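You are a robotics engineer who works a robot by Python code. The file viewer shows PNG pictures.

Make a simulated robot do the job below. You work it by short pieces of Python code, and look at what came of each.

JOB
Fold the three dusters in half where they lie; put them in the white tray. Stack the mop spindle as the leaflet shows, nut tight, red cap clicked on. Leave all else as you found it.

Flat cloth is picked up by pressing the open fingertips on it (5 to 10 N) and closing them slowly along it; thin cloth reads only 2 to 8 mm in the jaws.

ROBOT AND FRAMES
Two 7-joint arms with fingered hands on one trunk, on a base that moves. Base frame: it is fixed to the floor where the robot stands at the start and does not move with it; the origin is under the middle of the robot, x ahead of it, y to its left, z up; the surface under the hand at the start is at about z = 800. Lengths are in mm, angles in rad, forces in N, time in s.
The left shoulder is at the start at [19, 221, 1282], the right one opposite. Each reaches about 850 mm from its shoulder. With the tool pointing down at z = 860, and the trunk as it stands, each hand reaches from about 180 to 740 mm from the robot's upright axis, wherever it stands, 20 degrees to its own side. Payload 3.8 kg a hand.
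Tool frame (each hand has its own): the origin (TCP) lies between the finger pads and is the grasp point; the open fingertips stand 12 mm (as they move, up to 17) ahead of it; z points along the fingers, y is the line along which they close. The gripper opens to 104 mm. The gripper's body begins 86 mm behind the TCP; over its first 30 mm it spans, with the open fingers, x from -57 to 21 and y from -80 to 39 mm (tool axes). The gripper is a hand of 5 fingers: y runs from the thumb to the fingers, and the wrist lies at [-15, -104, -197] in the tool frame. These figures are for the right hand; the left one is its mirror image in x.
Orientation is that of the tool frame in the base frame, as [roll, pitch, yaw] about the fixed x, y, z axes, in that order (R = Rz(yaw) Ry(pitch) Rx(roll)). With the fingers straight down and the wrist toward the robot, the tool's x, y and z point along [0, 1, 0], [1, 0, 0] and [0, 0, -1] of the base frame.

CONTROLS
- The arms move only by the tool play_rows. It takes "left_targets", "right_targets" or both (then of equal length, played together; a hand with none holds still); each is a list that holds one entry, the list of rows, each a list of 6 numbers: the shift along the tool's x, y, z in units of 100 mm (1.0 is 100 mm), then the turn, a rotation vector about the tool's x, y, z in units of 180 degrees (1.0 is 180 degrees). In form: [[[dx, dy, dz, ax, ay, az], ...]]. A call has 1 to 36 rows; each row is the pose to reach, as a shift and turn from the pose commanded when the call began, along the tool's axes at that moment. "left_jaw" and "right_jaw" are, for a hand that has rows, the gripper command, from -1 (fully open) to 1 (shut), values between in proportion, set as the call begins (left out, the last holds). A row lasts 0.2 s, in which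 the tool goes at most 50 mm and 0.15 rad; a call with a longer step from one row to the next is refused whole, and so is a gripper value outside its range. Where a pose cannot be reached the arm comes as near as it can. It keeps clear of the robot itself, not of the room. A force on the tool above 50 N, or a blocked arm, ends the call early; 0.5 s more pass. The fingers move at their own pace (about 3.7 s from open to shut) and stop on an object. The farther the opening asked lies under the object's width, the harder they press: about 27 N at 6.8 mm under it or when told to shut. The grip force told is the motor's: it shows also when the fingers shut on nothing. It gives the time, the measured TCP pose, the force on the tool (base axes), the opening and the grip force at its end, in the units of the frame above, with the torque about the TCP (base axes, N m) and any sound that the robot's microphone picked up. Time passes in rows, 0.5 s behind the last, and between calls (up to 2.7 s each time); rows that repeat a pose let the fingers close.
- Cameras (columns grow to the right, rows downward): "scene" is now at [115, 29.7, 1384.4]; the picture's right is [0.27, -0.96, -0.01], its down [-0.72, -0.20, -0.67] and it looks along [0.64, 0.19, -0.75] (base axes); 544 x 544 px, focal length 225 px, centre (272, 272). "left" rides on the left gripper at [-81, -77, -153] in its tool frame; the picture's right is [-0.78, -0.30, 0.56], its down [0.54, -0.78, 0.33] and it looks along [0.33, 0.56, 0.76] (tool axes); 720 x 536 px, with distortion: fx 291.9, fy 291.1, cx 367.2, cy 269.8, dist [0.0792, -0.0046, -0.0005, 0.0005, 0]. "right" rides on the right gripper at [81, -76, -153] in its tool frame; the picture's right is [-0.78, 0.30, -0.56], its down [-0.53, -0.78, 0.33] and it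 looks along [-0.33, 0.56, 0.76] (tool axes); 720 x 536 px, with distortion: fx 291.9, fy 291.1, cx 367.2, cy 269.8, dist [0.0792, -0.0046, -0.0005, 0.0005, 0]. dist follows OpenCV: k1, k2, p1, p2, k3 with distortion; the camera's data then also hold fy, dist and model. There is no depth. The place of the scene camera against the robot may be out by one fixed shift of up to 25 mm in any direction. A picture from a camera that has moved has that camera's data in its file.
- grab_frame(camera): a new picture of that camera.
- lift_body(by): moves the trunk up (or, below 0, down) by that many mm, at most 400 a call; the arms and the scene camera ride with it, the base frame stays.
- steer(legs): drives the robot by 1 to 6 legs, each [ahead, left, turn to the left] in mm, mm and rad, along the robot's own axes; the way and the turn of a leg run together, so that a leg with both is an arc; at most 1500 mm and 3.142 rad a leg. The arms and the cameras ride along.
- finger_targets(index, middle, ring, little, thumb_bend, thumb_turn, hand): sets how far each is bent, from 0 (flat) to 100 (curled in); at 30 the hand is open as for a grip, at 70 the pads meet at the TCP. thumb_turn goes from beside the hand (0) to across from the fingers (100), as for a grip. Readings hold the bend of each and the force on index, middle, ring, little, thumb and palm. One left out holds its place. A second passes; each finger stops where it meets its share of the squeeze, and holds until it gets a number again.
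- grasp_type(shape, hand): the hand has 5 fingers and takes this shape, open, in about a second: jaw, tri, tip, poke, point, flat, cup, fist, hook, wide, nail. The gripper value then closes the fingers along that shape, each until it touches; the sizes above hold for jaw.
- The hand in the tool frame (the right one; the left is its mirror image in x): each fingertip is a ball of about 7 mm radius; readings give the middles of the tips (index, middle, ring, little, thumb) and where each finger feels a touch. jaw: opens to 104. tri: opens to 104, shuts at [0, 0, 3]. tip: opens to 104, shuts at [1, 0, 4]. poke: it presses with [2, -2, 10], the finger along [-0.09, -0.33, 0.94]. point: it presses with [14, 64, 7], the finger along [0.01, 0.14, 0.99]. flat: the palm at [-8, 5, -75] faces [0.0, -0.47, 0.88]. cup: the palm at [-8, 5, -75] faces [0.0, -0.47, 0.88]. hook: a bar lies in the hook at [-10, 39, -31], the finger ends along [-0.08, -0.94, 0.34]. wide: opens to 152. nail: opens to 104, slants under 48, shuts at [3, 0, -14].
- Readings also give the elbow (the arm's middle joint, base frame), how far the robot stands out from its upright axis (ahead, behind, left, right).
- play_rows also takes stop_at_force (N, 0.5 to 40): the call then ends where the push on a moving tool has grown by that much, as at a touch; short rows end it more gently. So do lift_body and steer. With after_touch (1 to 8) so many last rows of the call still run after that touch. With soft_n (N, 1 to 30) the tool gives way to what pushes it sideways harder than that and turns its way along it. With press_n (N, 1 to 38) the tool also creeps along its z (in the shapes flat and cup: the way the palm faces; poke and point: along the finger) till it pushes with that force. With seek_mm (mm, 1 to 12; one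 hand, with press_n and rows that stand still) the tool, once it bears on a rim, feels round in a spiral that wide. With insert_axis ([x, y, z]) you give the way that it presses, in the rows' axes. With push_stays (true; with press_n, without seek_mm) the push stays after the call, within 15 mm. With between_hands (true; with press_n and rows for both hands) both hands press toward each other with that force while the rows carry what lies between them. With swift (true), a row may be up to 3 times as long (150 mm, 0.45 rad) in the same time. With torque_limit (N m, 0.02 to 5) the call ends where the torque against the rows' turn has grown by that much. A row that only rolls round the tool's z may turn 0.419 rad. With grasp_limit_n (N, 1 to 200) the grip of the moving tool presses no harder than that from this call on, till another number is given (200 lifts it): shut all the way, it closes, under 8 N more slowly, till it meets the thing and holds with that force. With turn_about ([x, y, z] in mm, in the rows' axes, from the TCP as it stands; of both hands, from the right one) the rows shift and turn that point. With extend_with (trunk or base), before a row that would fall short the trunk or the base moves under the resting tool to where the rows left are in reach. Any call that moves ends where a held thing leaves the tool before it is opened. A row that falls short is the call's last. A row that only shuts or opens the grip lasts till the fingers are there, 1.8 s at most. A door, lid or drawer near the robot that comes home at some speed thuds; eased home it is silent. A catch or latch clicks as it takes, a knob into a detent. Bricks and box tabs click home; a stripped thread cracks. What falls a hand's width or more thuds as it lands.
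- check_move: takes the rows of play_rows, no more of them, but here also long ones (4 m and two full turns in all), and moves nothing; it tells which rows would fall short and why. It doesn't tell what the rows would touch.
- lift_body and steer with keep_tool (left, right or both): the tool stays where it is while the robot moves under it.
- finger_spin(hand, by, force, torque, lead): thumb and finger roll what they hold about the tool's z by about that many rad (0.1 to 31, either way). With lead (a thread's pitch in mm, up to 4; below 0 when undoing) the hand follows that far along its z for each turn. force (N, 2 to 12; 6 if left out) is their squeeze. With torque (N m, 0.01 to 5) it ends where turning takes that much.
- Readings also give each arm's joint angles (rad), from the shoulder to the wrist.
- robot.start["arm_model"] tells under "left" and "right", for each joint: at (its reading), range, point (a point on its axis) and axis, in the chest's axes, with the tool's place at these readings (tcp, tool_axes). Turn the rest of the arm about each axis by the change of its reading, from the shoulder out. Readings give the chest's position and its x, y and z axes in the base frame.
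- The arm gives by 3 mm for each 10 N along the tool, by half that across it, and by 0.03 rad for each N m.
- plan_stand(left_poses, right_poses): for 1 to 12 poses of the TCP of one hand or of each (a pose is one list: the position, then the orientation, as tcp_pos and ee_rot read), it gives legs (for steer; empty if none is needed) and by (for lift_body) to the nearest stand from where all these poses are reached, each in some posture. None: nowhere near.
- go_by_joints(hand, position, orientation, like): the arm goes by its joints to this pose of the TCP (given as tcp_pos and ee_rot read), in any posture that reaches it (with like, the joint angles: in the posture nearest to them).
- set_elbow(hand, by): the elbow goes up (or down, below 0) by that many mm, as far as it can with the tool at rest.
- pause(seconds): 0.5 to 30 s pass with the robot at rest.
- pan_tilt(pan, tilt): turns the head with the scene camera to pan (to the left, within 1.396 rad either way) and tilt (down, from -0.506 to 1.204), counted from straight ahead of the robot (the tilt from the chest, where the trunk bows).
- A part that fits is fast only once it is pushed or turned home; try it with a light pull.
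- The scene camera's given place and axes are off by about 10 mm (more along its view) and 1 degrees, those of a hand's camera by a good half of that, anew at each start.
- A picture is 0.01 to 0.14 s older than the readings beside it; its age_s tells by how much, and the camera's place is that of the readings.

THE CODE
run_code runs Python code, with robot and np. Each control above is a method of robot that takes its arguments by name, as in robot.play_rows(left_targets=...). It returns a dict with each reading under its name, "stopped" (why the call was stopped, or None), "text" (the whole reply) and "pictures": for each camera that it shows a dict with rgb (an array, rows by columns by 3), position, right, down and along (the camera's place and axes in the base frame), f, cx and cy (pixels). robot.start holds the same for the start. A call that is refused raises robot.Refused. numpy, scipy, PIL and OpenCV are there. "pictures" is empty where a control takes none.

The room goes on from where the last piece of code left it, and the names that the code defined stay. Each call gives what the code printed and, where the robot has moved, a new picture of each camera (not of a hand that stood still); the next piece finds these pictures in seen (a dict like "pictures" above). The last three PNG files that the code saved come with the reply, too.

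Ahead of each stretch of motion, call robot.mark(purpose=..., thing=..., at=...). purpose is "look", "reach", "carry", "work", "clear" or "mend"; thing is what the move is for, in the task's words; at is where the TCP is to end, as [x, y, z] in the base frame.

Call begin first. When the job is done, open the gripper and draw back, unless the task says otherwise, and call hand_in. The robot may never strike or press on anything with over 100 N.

Request:
begin()

```text
The code runs in /workdir/runs/start0.
time: 0.0
left_tcp_pos: [312.3, 342.6, 981.2]
left_ee_rot: [3.138, 0.005, 1.566]
left_wrist_force: [0.0, 0.0, 0.0]
left_ft_torque: [0.0, 0.0, 0.0]
left_finger_gap: 103.7
left_finger_force: 0.2
left_shape: jaw
left_bend: [30.0, 30.0, 30.0, 30.0, 30.0, 97.0]
left_finger forces: [0.0, 0.1, 0.0, 0.0, 0.0, 0.0]
left_fingertips: [[-6.1, 57.8, 2.9], [11.4, 59.4, 4.6], [28.1, 60.0, 0.8], [42.1, 57.0, -18.6], [-0.2, -59.7, 1.3]]
left_joint angles: [-0.51, 0.415, 0.543, 2.494, 0.672, -1.41, 0.035]
left_elbow: [-94.0, 352.9, 1044.8]
right_tcp_pos: [595.3, -39.2, 922.7]
right_ee_rot: [-3.136, -0.002, 1.564]
right_wrist_force: [0.0, 0.0, 0.0]
right_ft_torque: [0.0, 0.0, 0.0]
right_finger_gap: 103.7
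right_finger_force: 0.1
right_shape: jaw
right_bend: [30.0, 30.0, 30.0, 30.0, 30.0, 97.0]
right_finger forces: [0.1, 0.0, 0.1, 0.0, 0.0, 0.0]
right_fingertips: [[6.7, 58.1, 3.4], [-10.9, 59.6, 4.0], [-27.2, 59.6, -0.1], [-43.0, 56.8, -18.5], [0.4, -58.4, 1.5]]
right_joint angles: [1.094, 0.356, -1.309, 1.316, 0.552, -1.154, 1.051]
right_elbow: [269.8, -295.9, 1151.0]
trunk travel left (down, up): [-354.0, 103.0]
robot x, y, heading: [-1.3, 0.7, 0.002]
stands out: [670.0, 320.0, 420.0, 370.0]
chest position: [-21.4, 0.1, 1282.9]
chest axes: [[0.9996, 0.0, -0.0295], [0.0, 1.0, -0.0001], [0.0295, 0.0001, 0.9996]]
head pan, tilt: [0.279, 0.815]
at 0 s; pictures: scene, right, left
```

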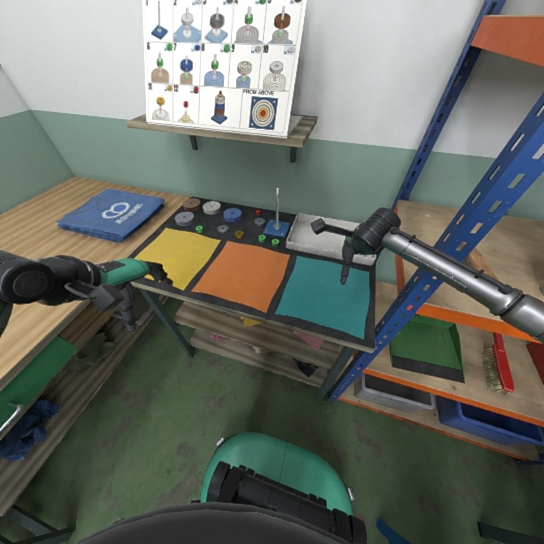

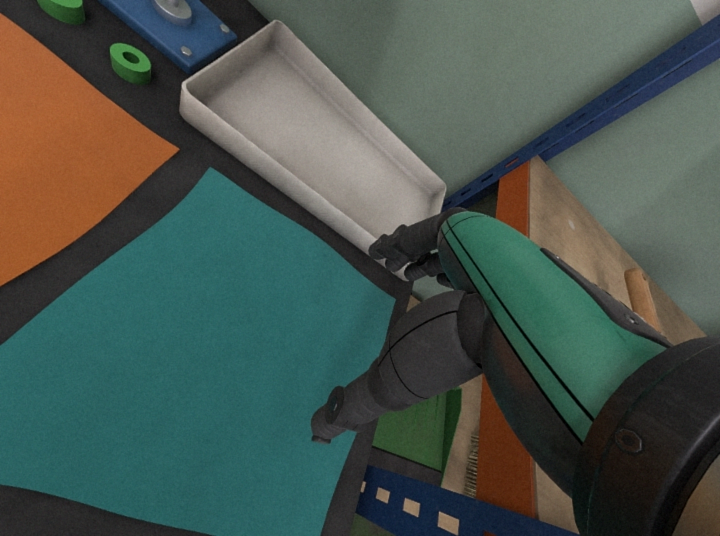

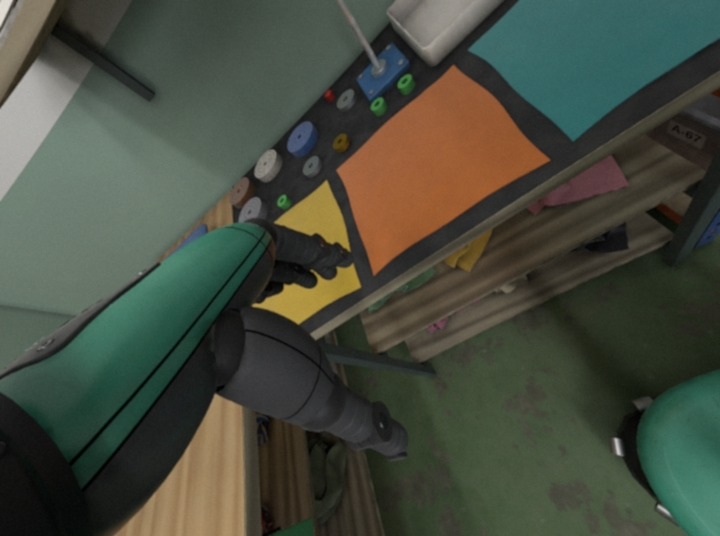

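```python
from PIL import Image
import cv2, json
S=robot.start
print(S.keys())
for k,p in S['pictures'].items():
    print(k,{a:(b if a!='rgb' else b.shape) for a,b in p.items()})
print(S['arm_model'])
def crop(p,box,s,name):
    im=Image.fromarray(p['rgb'] if isinstance(p,dict) else p).crop(box)
    im=im.resize((im.width*s,im.height*s),Image.LANCZOS); im.save(name)
crop(S['pictures']['scene'],(130,0,320,145),6,'a.png')
crop(S['pictures']['scene'],(120,170,400,360),4,'b.png')
crop(S['pictures']['left'],(210,0,480,240),4,'c.png')
```

```text
dict_keys(['stopped', 'text', 'time', 'left_tcp_pos', 'left_ee_rot', 'left_wrist_force', 'left_ft_torque', 'left_finger_gap', 'left_finger_force', 'left_shape', 'left_bend', 'left_finger forces', 'left_fingertips', 'left_joint angles', 'left_elbow', 'right_tcp_pos', 'right_ee_rot', 'right_wrist_force', 'right_ft_torque', 'right_finger_gap', 'right_finger_force', 'right_shape', 'right_bend', 'right_finger forces', 'right_fingertips', 'right_joint angles', 'right_elbow', 'trunk travel left (down, up)', 'robot x, y, heading', 'stands out', 'chest position', 'chest axes', 'head pan, tilt', 'pictures', 'arm_model'])
scene {'position': array([ 115. ,   29.7, 1384.4]), 'right': array([ 0.2749, -0.9614, -0.0081]), 'down': array([-0.7195, -0.2002, -0.665 ]), 'along': array([ 0.6377,  0.1886, -0.7468]), 'f': 224.7, 'cx': 272.0, 'cy': 272.0, 'age_s': 0.045, 'rgb': (544, 544, 3)}
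right {'position': array([ 520.6,   41.3, 1075. ]), 'right': array([ 0.293 , -0.7793,  0.554 ]), 'down': array([-0.7819, -0.5288, -0.3302]), 'along': array([ 0.5502, -0.3364, -0.7642]), 'f': 291.9, 'cx': 367.2, 'cy': 269.8, 'fy': 291.1, 'dist': array([ 0.0792, -0.0046, -0.0005,  0.0005,  0.    ]), 'model': 'radial', 'age_s': 0.023, 'rgb': (536, 720, 3)}
left {'position': array([ 235.2,  263.7, 1134.1]), 'right': array([-0.298 , -0.7774, -0.554 ]), 'down': array([-0.7727,  0.5372, -0.3381]), 'along': array([ 0.5605,  0.3273, -0.7607]), 'f': 291.9, 'cx': 367.2, 'cy': 269.8, 'fy': 291.1, 'dist': array([ 0.0792, -0.0046, -0.0005,  0.0005,  0.    ]), 'model': 'radial', 'age_s': 0.017, 'rgb': (536, 720, 3)}
{'left': {'at': [-0.50964, 0.41521, 0.54262, 2.4939, 0.67178, -1.41058, 0.03421], 'range': [[-1.15192, 2.96706], [-0.40143, 2.56563], [-2.56563, 2.56563], [0.03491, 2.51327], [-2.86234, 2.86234], [-2.00713, 2.00713], [-3.00197, 3.00197]], 'point': [[39.8, 152.0, 0.3], [39.8, 221.0, 0.3], [0.7, 256.4, -69.7], [-65.4, 352.8, -240.0], [37.8, 367.3, -207.9], [231.5, 359.2, -97.5], [266.0, 358.7, -140.3]], 'axis': [[0.0, -1.0, -0.0001], [0.873, 0.0, -0.4877], [0.4462, -0.4035, 0.7988], [0.2824, -0.7835, -0.5535], [-0.8682, 0.0366, -0.4948], [-0.0329, -0.9993, -0.0163], [-0.6273, 0.0079, 0.7787]], 'slides': [False, False, False, False, False, False, False], 'tcp': [342.1, 342.5, -291.2], 'tool_axes': [[0.0062, 1.0, -0.0052], [0.9995, -0.0061, 0.0323], [0.0323, -0.0054, -0.9995]]}, 'right': {'at': [1.09485, 0.35517, -1.30865, 1.31615, 0.55205, -1.15349, 1.05086], 'range': [[-1.15192, 2.96706], [-0.40143, 2.56563], [-2.56563, 2.56563], [0.03491, 2.51327], [-2.86234, 2.86234], [-2.00713, 2.00713], [-3.00197, 3.00197]], 'point': [[39.8, -152.2, 0.2], [39.8, -221.2, 0.2], [112.8, -251.6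, -37.4], [295.5, -295.9, -122.9], [380.7, -229.9, -139.4], [517.6, -54.0, -147.0], [551.7, -54.1, -190.1]], 'axis': [[0.0, -1.0, -0.0001], [-0.4581, 0.0001, -0.8889], [0.8334, -0.3477, -0.4296], [0.3624, -0.243, 0.8998], [0.6138, 0.7887, -0.0341], [0.6763, -0.503, 0.5381], [0.6211, -0.0033, -0.7838]], 'slides': [False, False, False, False, False, False, False], 'tcp': [626.9, -39.4, -341.6], 'tool_axes': [[0.0077, 1.0, 0.0019], [0.9997, -0.0077, 0.0243], [0.0244, 0.0017, -0.9997]]}}
at 0 s; pictures: a.png, b.png, c.png
```

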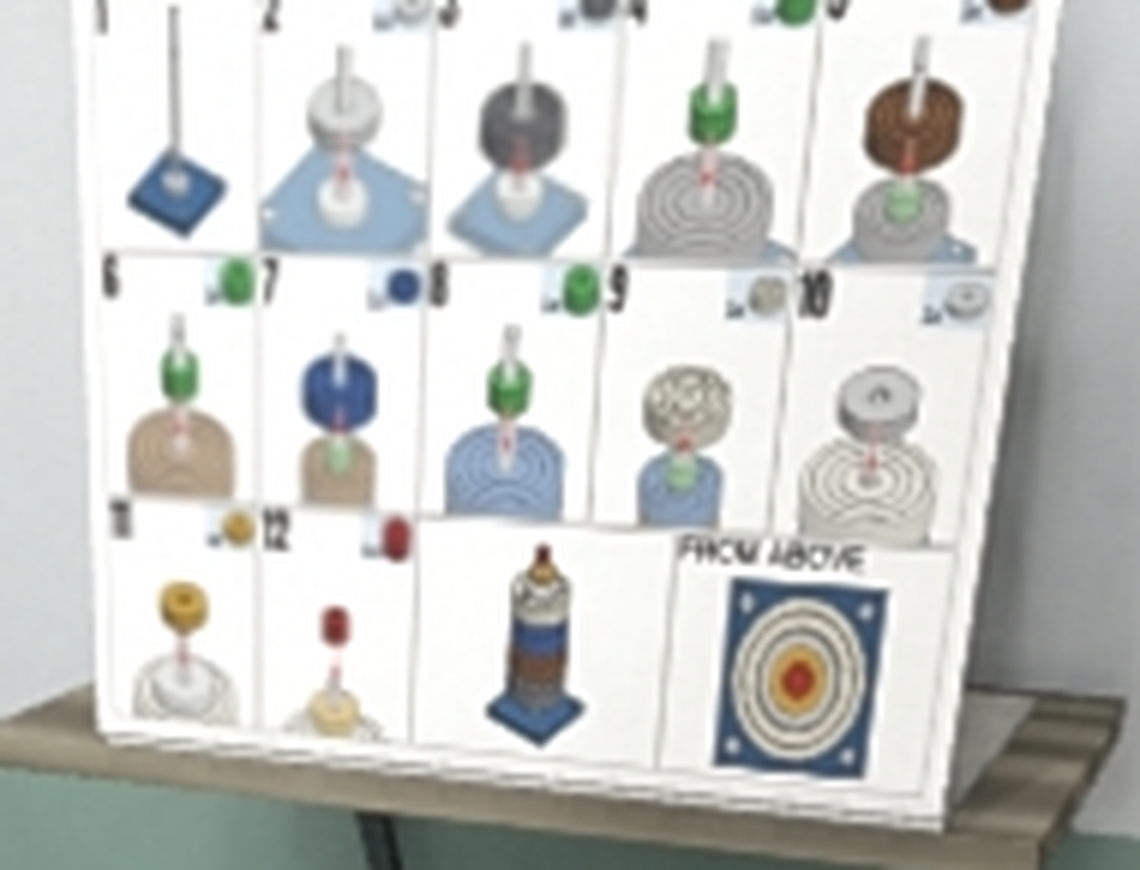

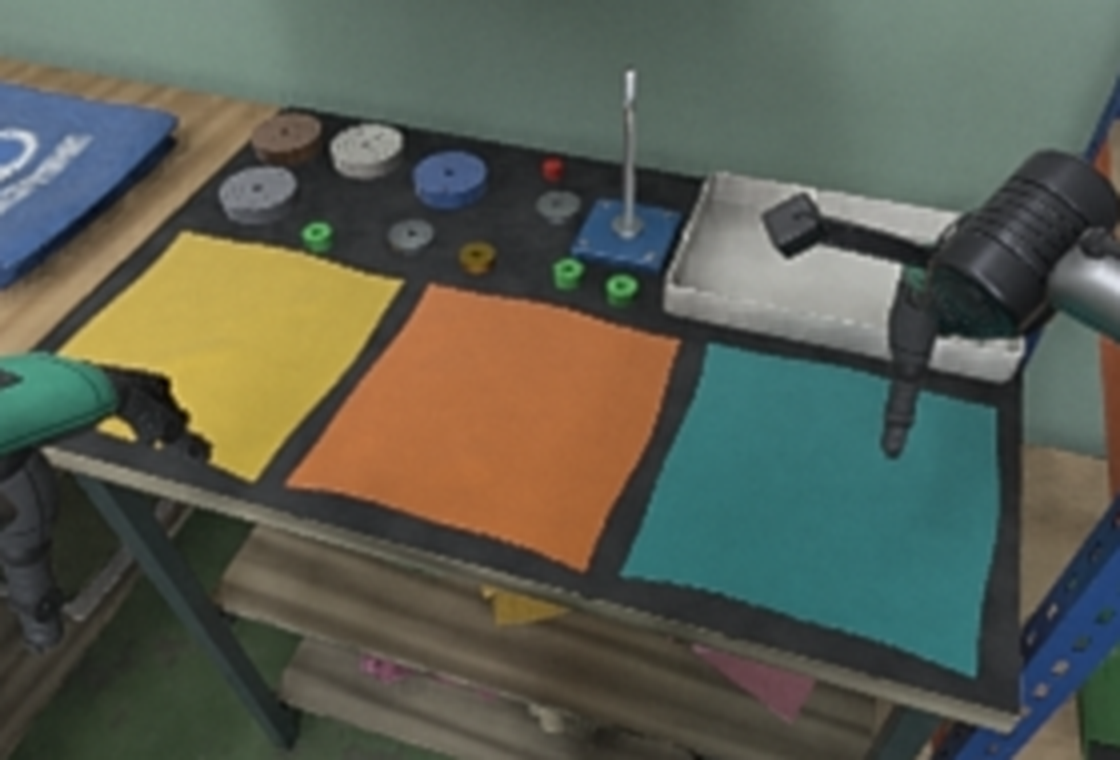

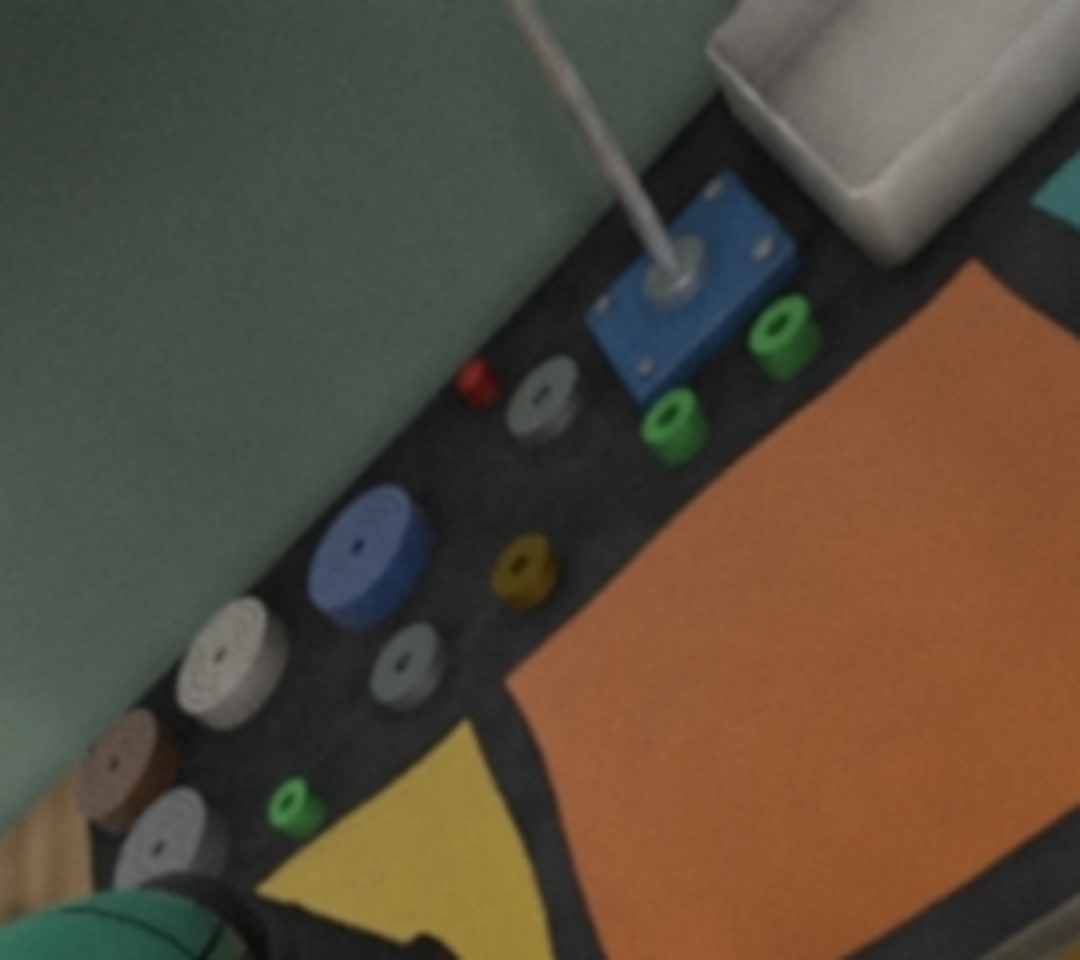

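```python
from scipy.spatial.transform import Rotation as Rot
np.set_printoptions(precision=2,suppress=True,linewidth=160)
def ray(p,u,v):
    fx=p['f']; fy=p.get('fy',fx)
    K=np.array([[fx,0,p['cx']],[0,fy,p['cy']],[0,0,1.]])
    d=np.array(p.get('dist',np.zeros(5)),float)
    x,y=cv2.undistortPoints(np.array([[[u,v]]],float),K,d)[0,0]
    r=x*np.array(p['right'])+y*np.array(p['down'])+np.array(p['along'])
    return np.array(p['position'],float),r/np.linalg.norm(r)
def onz(p,u,v,z):
    o,r=ray(p,u,v); return o+r*(z-o[2])/r[2]
def proj(p,X):
    X=np.atleast_2d(np.array(X,float))-np.array(p['position'])
    c=np.stack([X@p['right'],X@p['down'],X@p['along']],1)
    fx=p['f']; fy=p.get('fy',fx)
    x=c[:,0]/c[:,2]; y=c[:,1]/c[:,2]
    k1,k2,p1,p2,k3=p.get('dist',np.zeros(5))
    r2=x*x+y*y; s=1+k1*r2+k2*r2*r2+k3*r2**3
    xd=x*s+2*p1*x*y+p2*(r2+2*x*x); yd=y*s+p1*(r2+2*y*y)+2*p2*x*y
    return np.stack([fx*xd+p['cx'],fy*yd+p['cy']],1)
def tri(obs):
    A=np.zeros((3,3));b=np.zeros(3);R=[]
    for p,u,v in obs:
        o,r=ray(p,u,v);M=np.eye(3)-np.outer(r,r);A+=M;b+=M@o;R.append((o,M))
    X=np.linalg.solve(A,b)
    return X,[round(float(np.linalg.norm(M@(X-o))),1) for o,M in R]
def ortho(p,x0,x1,y0,y1,z,s=1.0,name=None,grid=50,gain=1.0):
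    # top view: up = +x, left = +y
    H=int((x1-x0)*s);W=int((y1-y0)*s)
    yy,xx=np.meshgrid(y1-(np.arange(W)+.5)/s,x1-(np.arange(H)+.5)/s)
    P=np.stack([xx.ravel(),yy.ravel(),np.full(xx.size,z)],1)
    uv=proj(p,P).astype(np.float32).reshape(H,W,2)
    bad=((P-p['position'])@p['along']<=0.25*np.linalg.norm(P-p['position'],axis=1)).reshape(H,W)
    uv[bad]=-10
    im=cv2.remap(p['rgb'],uv[...,0],uv[...,1],cv2.INTER_CUBIC)
    im=np.clip(im*gain,0,255).astype(np.uint8)
    if grid:
        ov=im.copy()
        for x in range(int(np.ceil(x0/grid))*grid,int(x1)+1,grid):
            r=int((x1-x)*s);cv2.line(ov,(0,r),(W,r),(255,255,255),1);cv2.putText(im,str(x),(2,r-2),0,0.4,(255,255,0),1);cv2.putText(ov,str(x),(2,r-2),0,0.4,(255,255,0),1)
        for y in range(int(np.ceil(y0/grid))*grid,int(y1)+1,grid):
            c=int((y1-y)*s);cv2.line(ov,(c,0),(c,H),(255,255,255),1);cv2.putText(im,str(y),(c+2,12),0,0.4,(255,255,0),1);cv2.putText(ov,str(y),(c+2,12),0,0.4,(255,255,0),1)
        im=cv2.addWeighted(im,0.72,ov,0.28,0)
    if name: Image.fromarray(im).save(name)
    return im
P0=S['pictures']
robot.mark(purpose='look',thing='leaflet',at=[595,-39,923])
r=robot.pan_tilt(pan=0.33,tilt=0.35)
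print(r['text'])
g=robot.grab_frame(camera='scene'); print(g.keys())
L1=g['pictures']['scene']
crop(L1,(150,20,400,290),4,'a.png')
ortho(P0['scene'],400,1000,-250,750,800,1.2,'b.png')
ortho(P0['left'],400,1000,-250,750,800,1.2,'c.png')
```

```text
time: 1.3
left_tcp_pos: [312.3, 342.6, 981.2]
left_ee_rot: [3.14, 0.005, 1.566]
left_wrist_force: [0.0, 0.0, -0.1]
left_ft_torque: [0.01, -0.01, 0.01]
left_finger_gap: 103.7
left_finger_force: 0.0
left_shape: jaw
left_bend: [30.0, 30.0, 30.0, 30.0, 30.0, 97.0]
left_finger forces: [0.0, 0.0, 0.0, 0.1, 0.0, 0.0]
left_fingertips: [[-6.1, 57.8, 2.9], [11.4, 59.4, 4.6], [28.1, 60.0, 0.8], [42.1, 57.0, -18.6], [-0.2, -59.7, 1.3]]
left_joint angles: [-0.51, 0.415, 0.543, 2.494, 0.672, -1.41, 0.035]
left_elbow: [-94.0, 352.9, 1044.8]
right_tcp_pos: [595.3, -39.2, 922.7]
right_ee_rot: [-3.136, -0.002, 1.564]
right_wrist_force: [0.1, 0.0, 0.1]
right_ft_torque: [0.0, 0.02, 0.0]
right_finger_gap: 103.7
right_finger_force: 0.1
right_shape: jaw
right_bend: [30.0, 30.0, 30.0, 30.0, 30.0, 97.0]
right_finger forces: [0.0, 0.0, 0.0, 0.0, 0.0, 0.0]
right_fingertips: [[6.7, 58.1, 3.4], [-10.9, 59.6, 4.0], [-27.2, 59.6, -0.1], [-43.0, 56.8, -18.5], [0.4, -58.4, 1.5]]
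right_joint angles: [1.094, 0.354, -1.309, 1.316, 0.552, -1.154, 1.051]
right_elbow: [269.8, -295.9, 1151.0]
trunk travel left (down, up): [-354.0, 103.0]
robot x, y, heading: [-1.3, 0.7, 0.002]
stands out: [670.0, 320.0, 420.0, 370.0]
chest position: [-21.4, 0.1, 1282.9]
chest axes: [[0.9996, 0.0, -0.0295], [0.0, 1.0, -0.0001], [0.0295, 0.0001, 0.9996]]
head pan, tilt: [0.33, 0.351]
dict_keys(['stopped', 'text', 'taken', 'pictures'])
at 1 s; pictures: scene, a.png, b.png, c.png
```

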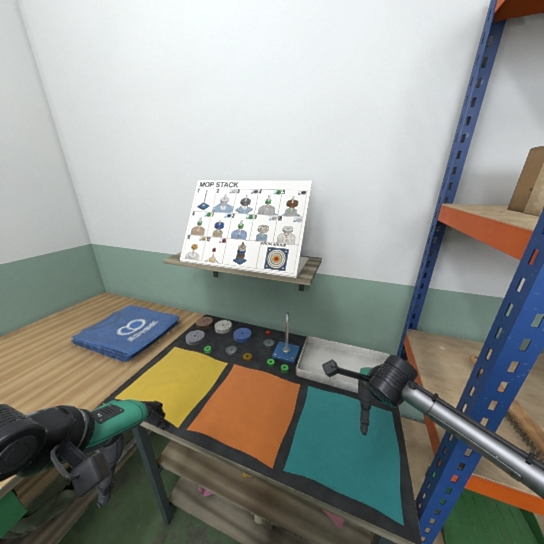

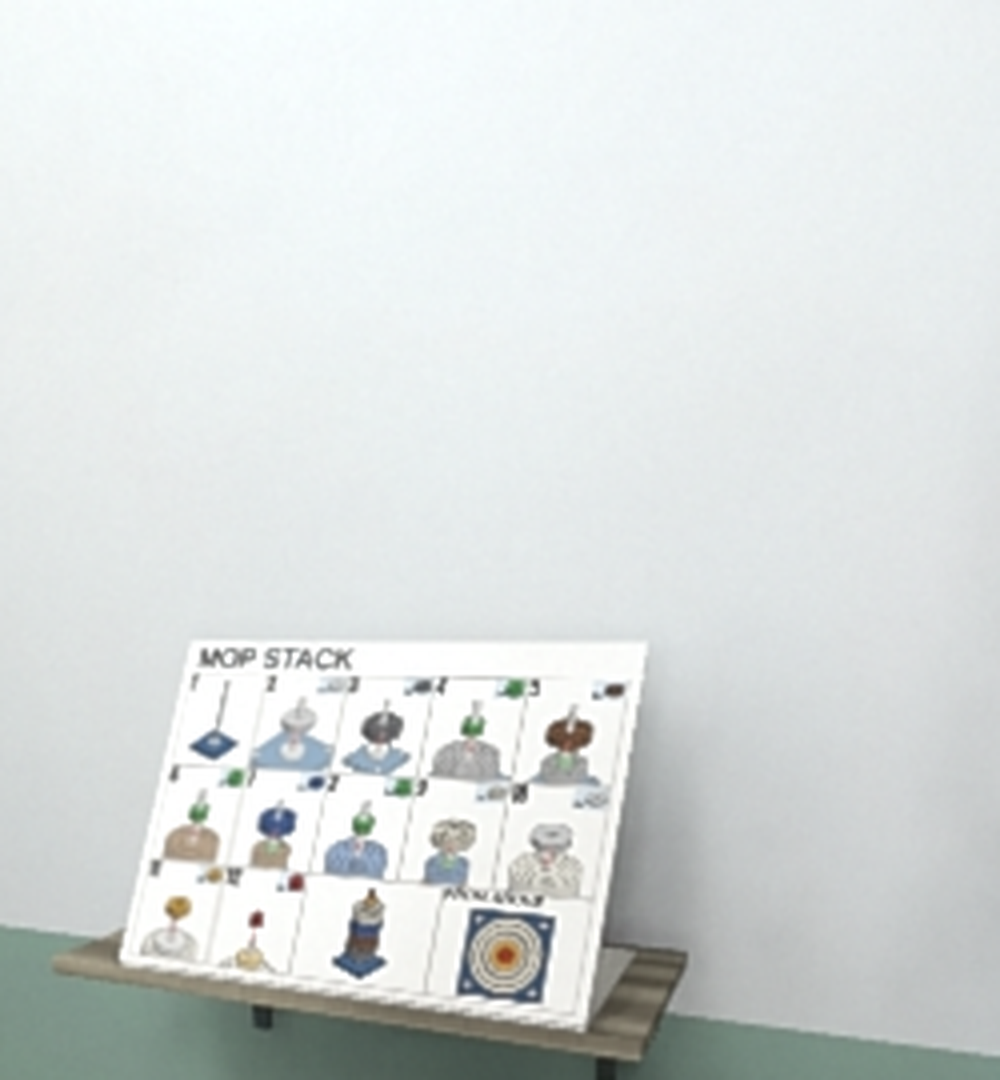

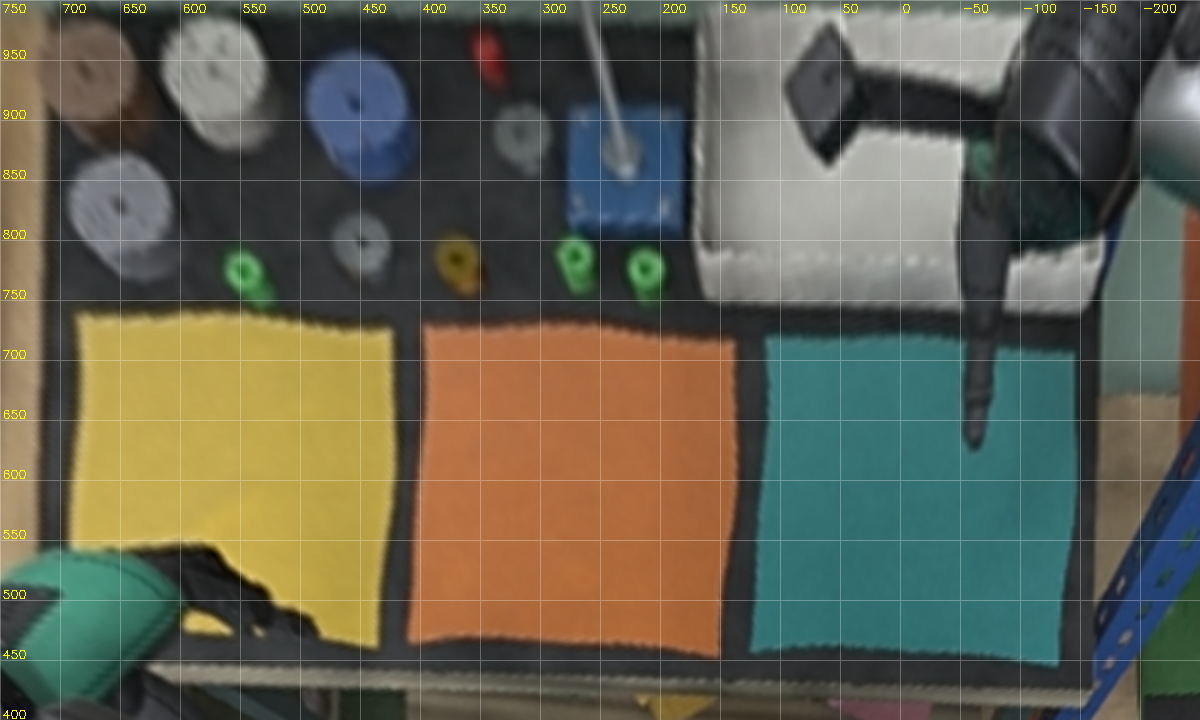

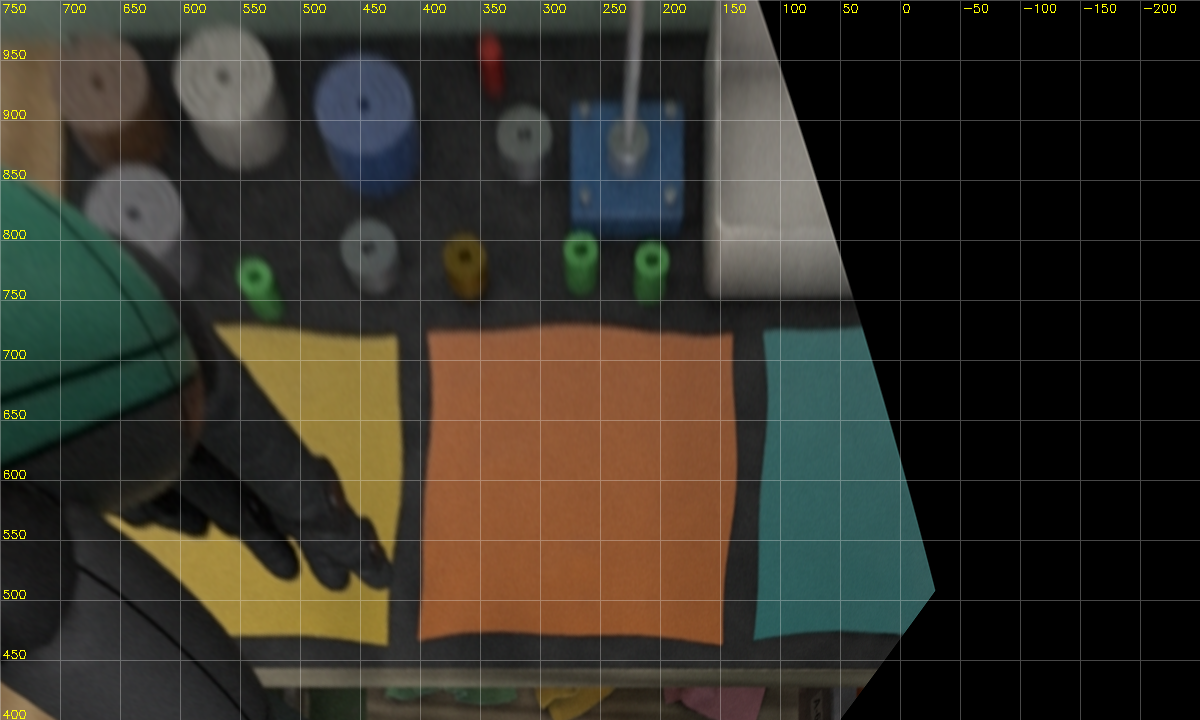

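```python
print({a:b for a,b in L1.items() if a!='rgb'})
def zoom(p,box,s,name=None,gain=1.0,marks=None,step=None):
    rgb=p['rgb'] if isinstance(p,dict) else p
    x0,y0,x1,y1=[int(b) for b in box]
    M=np.array([[s,0,-x0*s],[0,s,-y0*s]],float)   # pixel (u,v) -> ((u-x0)*s,(v-y0)*s)
    im=cv2.warpAffine(rgb,M,(int((x1-x0)*s),int((y1-y0)*s)),flags=cv2.INTER_CUBIC)
    im=np.clip(im.astype(float)*gain,0,255).astype(np.uint8)
    st=step or (10 if s>=6 else 20 if s>=3 else 50)
    for u in range(int(np.ceil(x0/st))*st,x1,st):
        c=int((u-x0)*s);cv2.line(im,(c,0),(c,6),(255,255,0),1);cv2.putText(im,str(u),(c-10,18),0,0.38,(255,255,0),1)
    for v in range(int(np.ceil(y0/st))*st,y1,st):
        c=int((v-y0)*s);cv2.line(im,(0,c),(6,c),(255,255,0),1);cv2.putText(im,str(v),(8,c+4),0,0.38,(255,255,0),1)
    if marks is not None:
        for u,v in np.atleast_2d(marks):
            if np.isfinite(u) and abs(u)<1e4 and abs(v)<1e4: cv2.circle(im,(int(round((u-x0)*s)),int(round((v-y0)*s))),1,(255,0,255),-1)
    if name: Image.fromarray(im).save(name)
    return im
zoom(P0['scene'],(0,0,544,544),2,'a.png',1.2)
zoom(P0['left'],(0,0,720,536),2,'b.png',1.6)
ortho(P0['right'],400,1000,-300,400,800,1.5,'c.png',gain=1.6)
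# cloth corners in three cameras
for n,a,b in [('or far right',(120+680/4,170+340/4),(210+975/4,260/4)),('or far left',(120+428/4,170+285/4),(210+506/4,680/4)),('yel far right',(120+404/4,170+281/4),(210+468/4,718/4))]:
    print(n,tri([(P0['scene'],*a),(P0['left'],*b)]))
print(tri([(P0['scene'],290,255),(P0['left'],453.7,65),(P0['right'],179,149)]))
print(tri([(P0['left'],453.7,65),(P0['right'],179,149)]))
print(tri([(P0['left'],468,50),(P0['right'],211,167)]))
```

```text
{'position': array([ 137.1,   42.5, 1440.1]), 'right': array([ 0.32, -0.95, -0.01]), 'down': array([-0.35, -0.11, -0.93]), 'along': array([ 0.88,  0.3 , -0.37]), 'f': 224.7, 'cx': 272.0, 'cy': 272.0, 'age_s': 0.023}
or far right (array([720.25, 137.82, 796.2 ]), [2.1, 2.1])
or far left (array([721.92, 393.22, 800.04]), [1.4, 1.4])
yel far right (array([725.2 , 421.26, 796.02]), [1.5, 1.5])
(array([711.23, 139.15, 803.14]), [3.7, 2.5, 2.0])
(array([710.09, 141.02, 804.56]), [1.0, 1.0])
(array([714.27, 114.5 , 803.74]), [1.3, 1.3])
at 1 s; pictures: a.png, b.png, c.png
```

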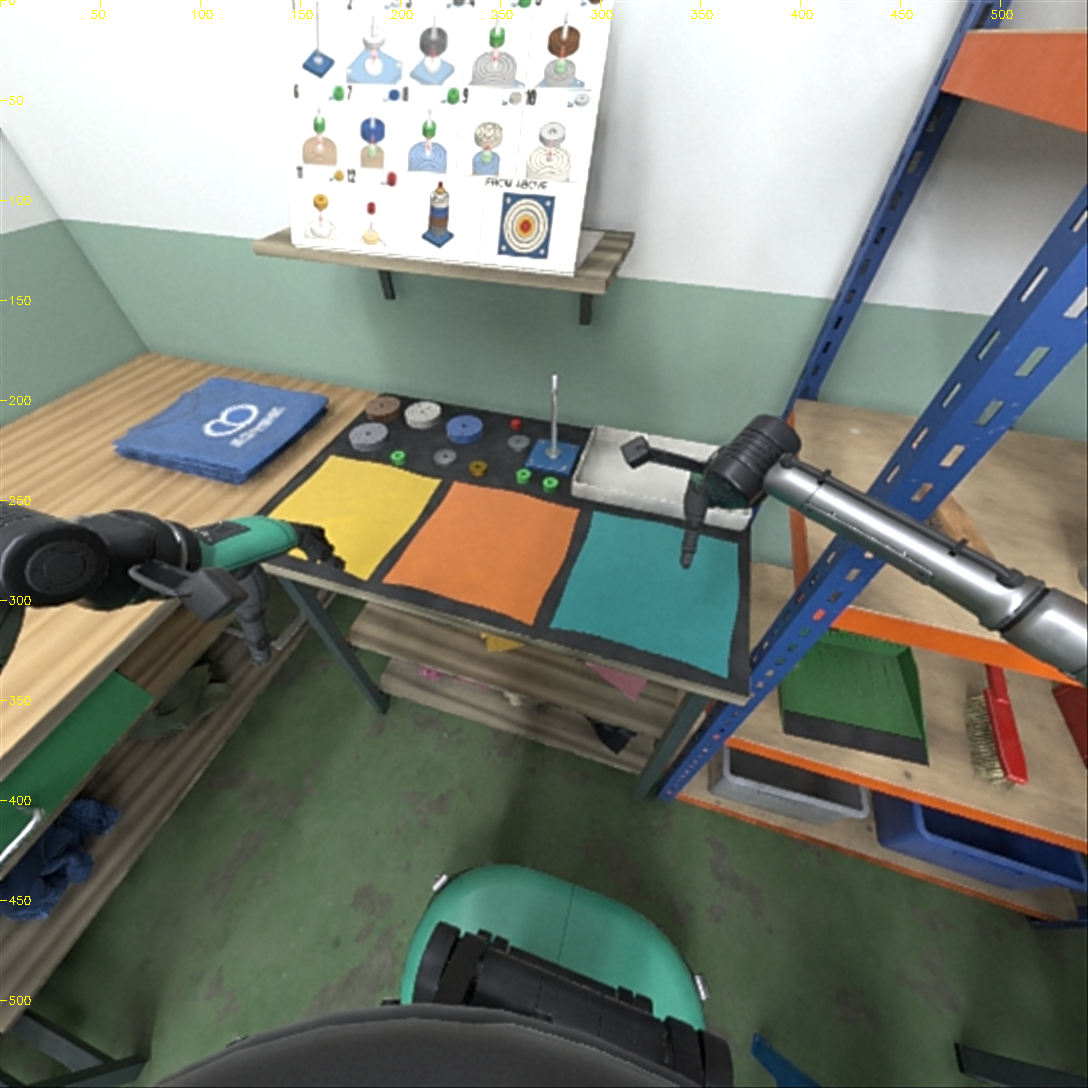

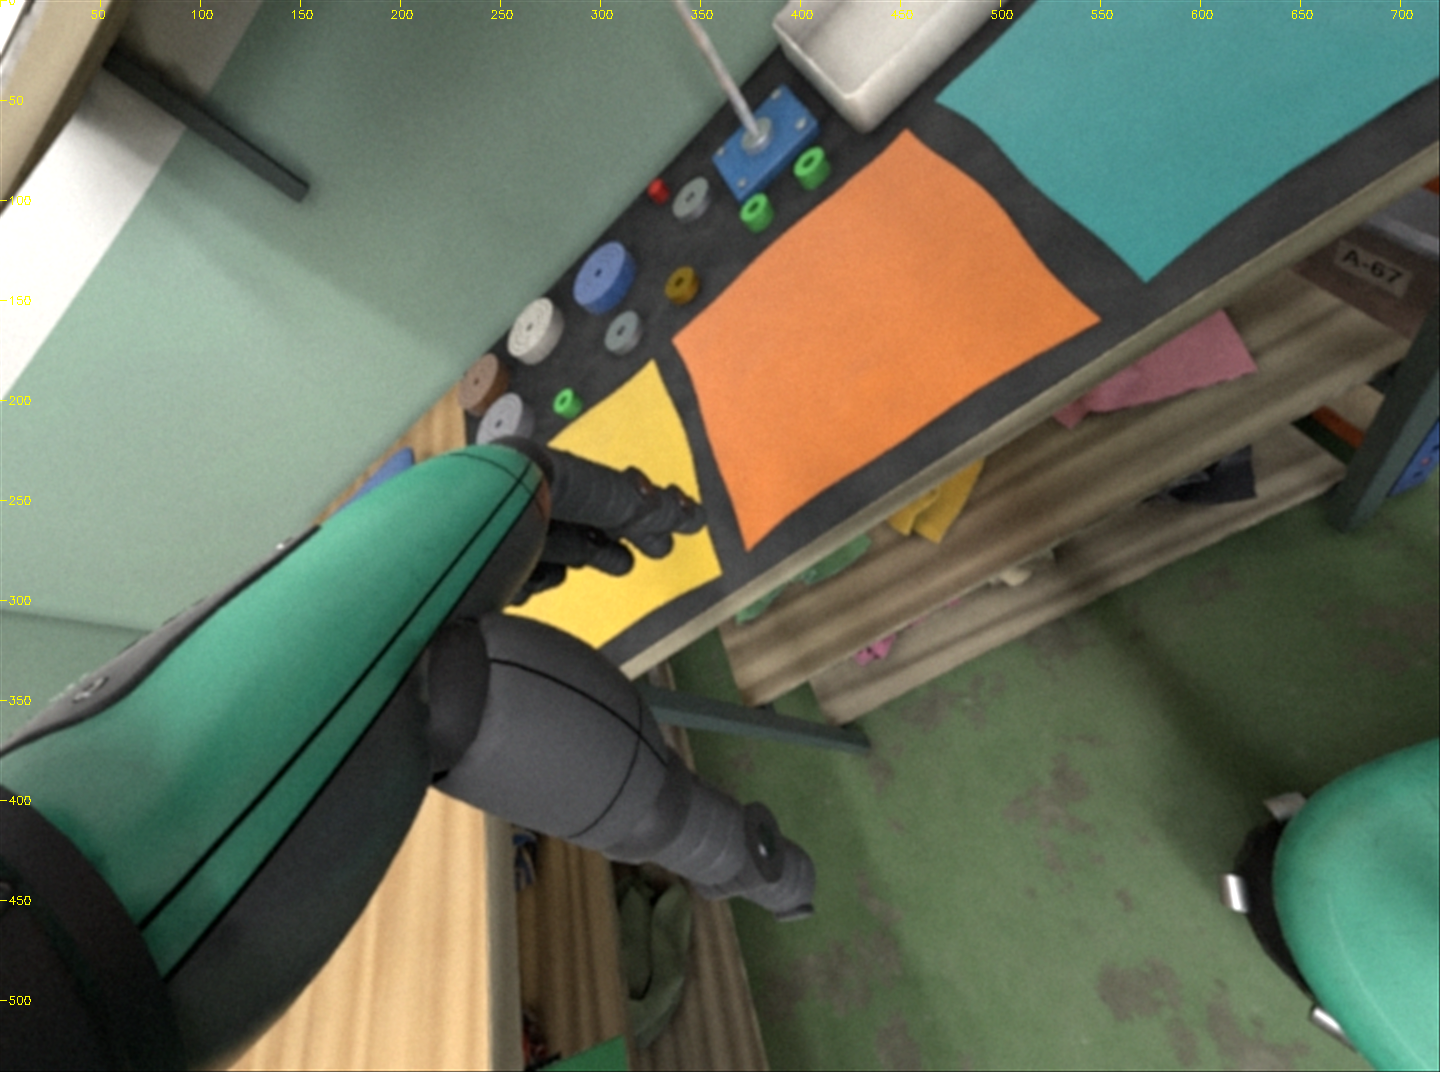

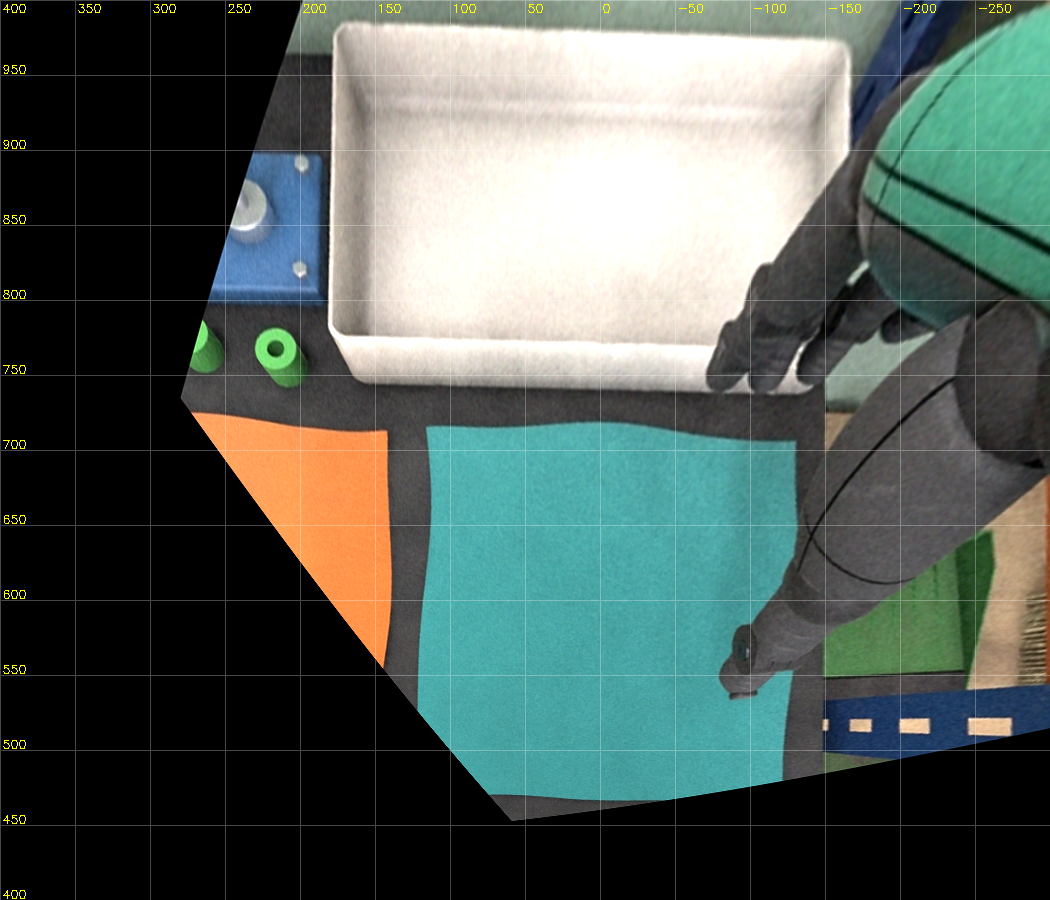

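```python
sc=P0['scene']
print('post foot',onz(sc,332,399,0),onz(sc,338,397,0))
print('bench leg R',onz(sc,320,399,0),'leg L',onz(sc,192,356,0),onz(P0['left'],435,374,0))
print('base front', [onz(sc,u,v,z).round() for u,v,z in [(250,432,250),(290,441,250),(330,465,250),(220,441,100),(351,493,100)]])
print('base tri',tri([(sc,220,441),(P0['left'],617,446)]))
print('side table edge',[onz(sc,u,v,800).round() for u,v in [(0,372),(90,298),(75,178)]],[onz(P0['left'],u,v,800).round() for u,v in [(245,410),(247,530)]])
print('drawer handle',tri([(sc,20,406),(L1,20,406)])[0])
print('bracket bottom', tri([(sc,195,149),(P0['left'],152,96)]))
print('rod base', tri([(sc,277,227),(P0['left'],378,67)]))
# rod top assuming vertical over (848,228)
for z in (960,980,1000,1020): print(z,onz(sc,277.5,187.5,z),onz(L1,287.5,312,z))
print('shelf front right',tri([(sc,303,141),(L1,311,282)]))
print('shelf front left',tri([(sc,127,123),(L1,163,261)]))
print('leaflet bl',tri([(sc,147,122),(L1,180,260)]),'br',tri([(sc,287,137),(L1,296,277)]))
print('bracket r',tri([(sc,292.5,161),(L1,301,290)]))
for z in (1120,1140,1160,1180): print(z,onz(sc,303,141,z),onz(sc,317,117,z),onz(sc,127,123,z),onz(P0['left'],0,75,z),onz(P0['left'],45,0,z))
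# post edges by planes
for z in (800,1000,1200):
    print('post',z,[onz(sc,u,v,z).round() for u,v in [(377,332),(420,260),(470,198),(544,92),(544,182),(470,270)]])
print('rack post in right cam',[onz(P0['right'],u,v,z).round() for u,v,z in [(370,468,650),(358,512,650),(540,520,800),(430,536,750)]])
```

```text
post foot [ 489.7 -193.4    0. ] [ 508.61 -224.09    0.  ]
bench leg R [ 471.77 -130.27    0.  ] leg L [492.8  665.81   0.  ] [482.23 645.47   0.  ]
base front [array([207., 160., 250.]), array([223.,  -6., 250.]), array([ 193., -169.,  250.]), array([149., 298., 100.]), array([ 139., -287.,  100.])]
base tri (array([152.52, 274.1 , 199.88]), [7.1, 7.1])
side table edge [array([106., 744., 800.]), array([352., 705., 800.]), array([ 998., 1442.,  800.])] [array([389., 695., 800.]), array([246., 698., 800.])]
drawer handle [ 117.5   -83.98 1514.08]
bracket bottom (array([1027.06,  638.28, 1013.53]), [2.3, 2.3])
rod base (array([856.01, 226.12, 810.28]), [3.1, 3.1])
960 [896.47 234.98 960.  ] [887.72 239.06 960.  ]
980 [859.64 225.3  980.  ] [856.45 230.87 980.  ]
1000 [ 822.81  215.63 1000.  ] [ 825.18  222.69 1000.  ]
1020 [ 785.99  205.96 1020.  ] [ 793.91  214.5  1020.  ]
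shelf front right (array([ 665.45,  118.4 , 1203.06]), [1.9, 1.9])
shelf front left (array([ 696.85,  619.86, 1197.94]), [4.1, 4.1])
leaflet bl (array([ 737.84,  586.91, 1191.81]), [3.1, 3.1]) br (array([ 698.7 ,  164.07, 1197.57]), [3.1, 3.1])
bracket r (array([ 882.9 ,  183.96, 1068.02]), [3.5, 3.5])
1120 [ 918.79  156.45 1120.  ] [1200.23  152.15 1120.  ] [ 939.5   858.02 1120.  ] [ -53.45   76.33 1120.  ] [ -83.07  125.21 1120.  ]
1140 [ 857.99  146.86 1140.  ] [1118.14  142.88 1140.  ] [ 877.13  795.36 1140.  ] [ 355.98  342.1  1140.  ] [ 368.38  321.65 1140.  ]
1160 [ 797.19  137.27 1160.  ] [1036.05  133.62 1160.  ] [ 814.77  732.71 1160.  ] [ 765.41  607.87 1160.  ] [ 819.82  518.1  1160.  ]
1180 [ 736.39  127.68 1180.  ] [ 953.96  124.36 1180.  ] [ 752.4   670.05 1180.  ] [1174.84  873.64 1180.  ] [1271.27  714.54 1180.  ]
post 800 [array([ 476., -168.,  800.]), array([ 814., -324.,  800.]), array([1335., -618.,  800.]), array([ 4152., -2097.,   800.]), array([ 1615., -1037.,   800.]), array([ 807., -483.,  800.])]
post 1000 [array([ 353., -100., 1000.]), array([ 575., -203., 1000.]), array([ 918., -396., 1000.]), array([ 2771., -1369.,  1000.]), array([1102., -672., 1000.]), array([ 570., -308., 1000.])]
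post 1200 [array([ 229.,  -33., 1200.]), array([ 336.,  -82., 1200.]), array([ 500., -175., 1200.]), array([1389., -641., 1200.]), array([ 588., -307., 1200.]), array([ 333., -132., 1200.])]
rack post in right cam [array([ 537., -260.,  650.]), array([ 488., -257.,  650.]), array([ 553., -412.,  800.]), array([ 498., -289.,  750.])]
at 1 s; pictures: none, as the robot has not moved
```

```python
from scipy.optimize import least_squares
AM=S['arm_model']
def fk(h,q):
    m=AM[h];R=np.eye(3);t=np.zeros(3);pts=[]
    for i in range(7):
        p=np.array(m['point'][i]);a=np.array(m['axis'][i]);a=a/np.linalg.norm(a)
        pts.append(R@p+t)
        Ri=Rot.from_rotvec(a*(q[i]-m['at'][i])).as_matrix()
        t=t+R@(p-Ri@p);R=R@Ri
    return R@np.array(m['tcp'])+t,R@np.array(m['tool_axes']).T,np.array(pts)
def chest(r): return np.array(r['chest position']),np.array(r['chest axes']).T
for h in ('left','right'):
    p,R,pts=fk(h,S[h+'_joint angles']);c,C=chest(S);print(h,C@p+c,(pts@C.T+c).round())
R0=np.array([[0,1,0],[1,0,0],[0,0,-1.]]).T
def ori(yaw=0,pitch=0,lean=0):
    # yaw about base z (deg), pitch: fingers swing forward, lean: about tool y
    return Rot.from_euler('z',yaw,degrees=True).as_matrix()@Rot.from_euler('y',-pitch,degrees=True).as_matrix()@R0@Rot.from_euler('y',lean,degrees=True).as_matrix()
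def rpy(R): return Rot.from_matrix(R).as_euler('xyz')
def pose6(p,R): return [float(x) for x in list(p)+list(rpy(R))]
def pose(r,h): return np.array(r[h+'_tcp_pos'],float),Rot.from_euler('xyz',r[h+'_ee_rot']).as_matrix()
print(robot.plan_stand(left_poses=[pose6([690,90,815],ori(-30)),pose6([490,95,815],ori(-30)),pose6([880,100,825],ori(-30,15))],right_poses=[pose6([685,-100,815],ori(10)),pose6([485,-95,815],ori(10)),pose6([880,-85,825],ori(10,15))]))
print(robot.plan_stand(left_poses=[pose6([885,655,815],ori(0)),pose6([855,228,1010],ori(-20)),pose6([855,228,830],ori(-20))]))
print(robot.check_move(right_targets=[[[0,0.5,0,0,0,0],[0,1.0,0.5,0,0,0],[0,2.0,0.5,0,0,0]]]))
lf=P0['left']
print('shelf corners',tri([(sc,175,320),(lf,374,353)]),tri([(sc,190,347),(lf,418,361)]))
```

```text
left [311.99 342.59 981.73] [[  18.  152. 1282.]
 [  18.  221. 1282.]
 [ -23.  256. 1213.]
 [ -94.  353. 1045.]
 [  10.  367. 1074.]
 [ 207.  359. 1179.]
 [ 240.  359. 1135.]]
right [594.91 -40.06 922.21] [[  18. -152. 1282.]
 [  18. -221. 1282.]
 [  90. -252. 1242.]
 [ 270. -296. 1151.]
 [ 355. -230. 1132.]
 [ 492.  -54. 1120.]
 [ 524.  -55. 1076.]]
{'stopped': None, 'text': 'legs: [[150.0, 225.0, 0.0], [0.0, 0.0, -0.262]]\nby: -200.0', 'legs': [[150.0, 225.0, 0.0], [0.0, 0.0, -0.262]], 'by': -200.0, 'pictures': {}}
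{'stopped': None, 'text': 'legs: [[150.0, 300.0, 0.0], [0.0, 0.0, -0.524]]\nby: -200.0', 'legs': [[150.0, 300.0, 0.0], [0.0, 0.0, -0.524]], 'by': -200.0, 'pictures': {}}
{'stopped': None, 'text': 'right hand would fall short: row 2, 3 (row 2: the arm is stretched; short by 12.0 mm and 0.0 rad; the last pose is in reach with the trunk moved by -250.0 mm; with extend_with the robot looks for a place from which the rows are in reach)\nright fingertips at the last pose, as now bent (base frame): [[853.0, -35.0, 869.0], [854.0, -52.0, 868.0], [854.0, -69.0, 872.0], [852.0, -84.0, 891.0], [736.0, -40.0, 870.0]]', 'right hand would fall short': 'row 2, 3 (row 2: the arm is stretched; short by 12.0 mm and 0.0 rad; the last pose is in reach with the trunk moved by -250.0 mm; with extend_with the robot looks for a place from which the rows are in reach)', 'right fingertips at the last pose, as now bent (base frame)': [[853.0, -35.0, 869.0], [854.0, -52.0, 868.0], [854.0, -69.0, 872.0], [852.0, -84.0, 891.0], [736.0, -40.0, 870.0]], 'pictures': {}}
shelf corners (array([518.78, 652.84, 401.09]), [1.9, 1.9]) (array([505.56, 636.96, 141.22]), [7.9, 7.9])
at 1 s; pictures: scene
```

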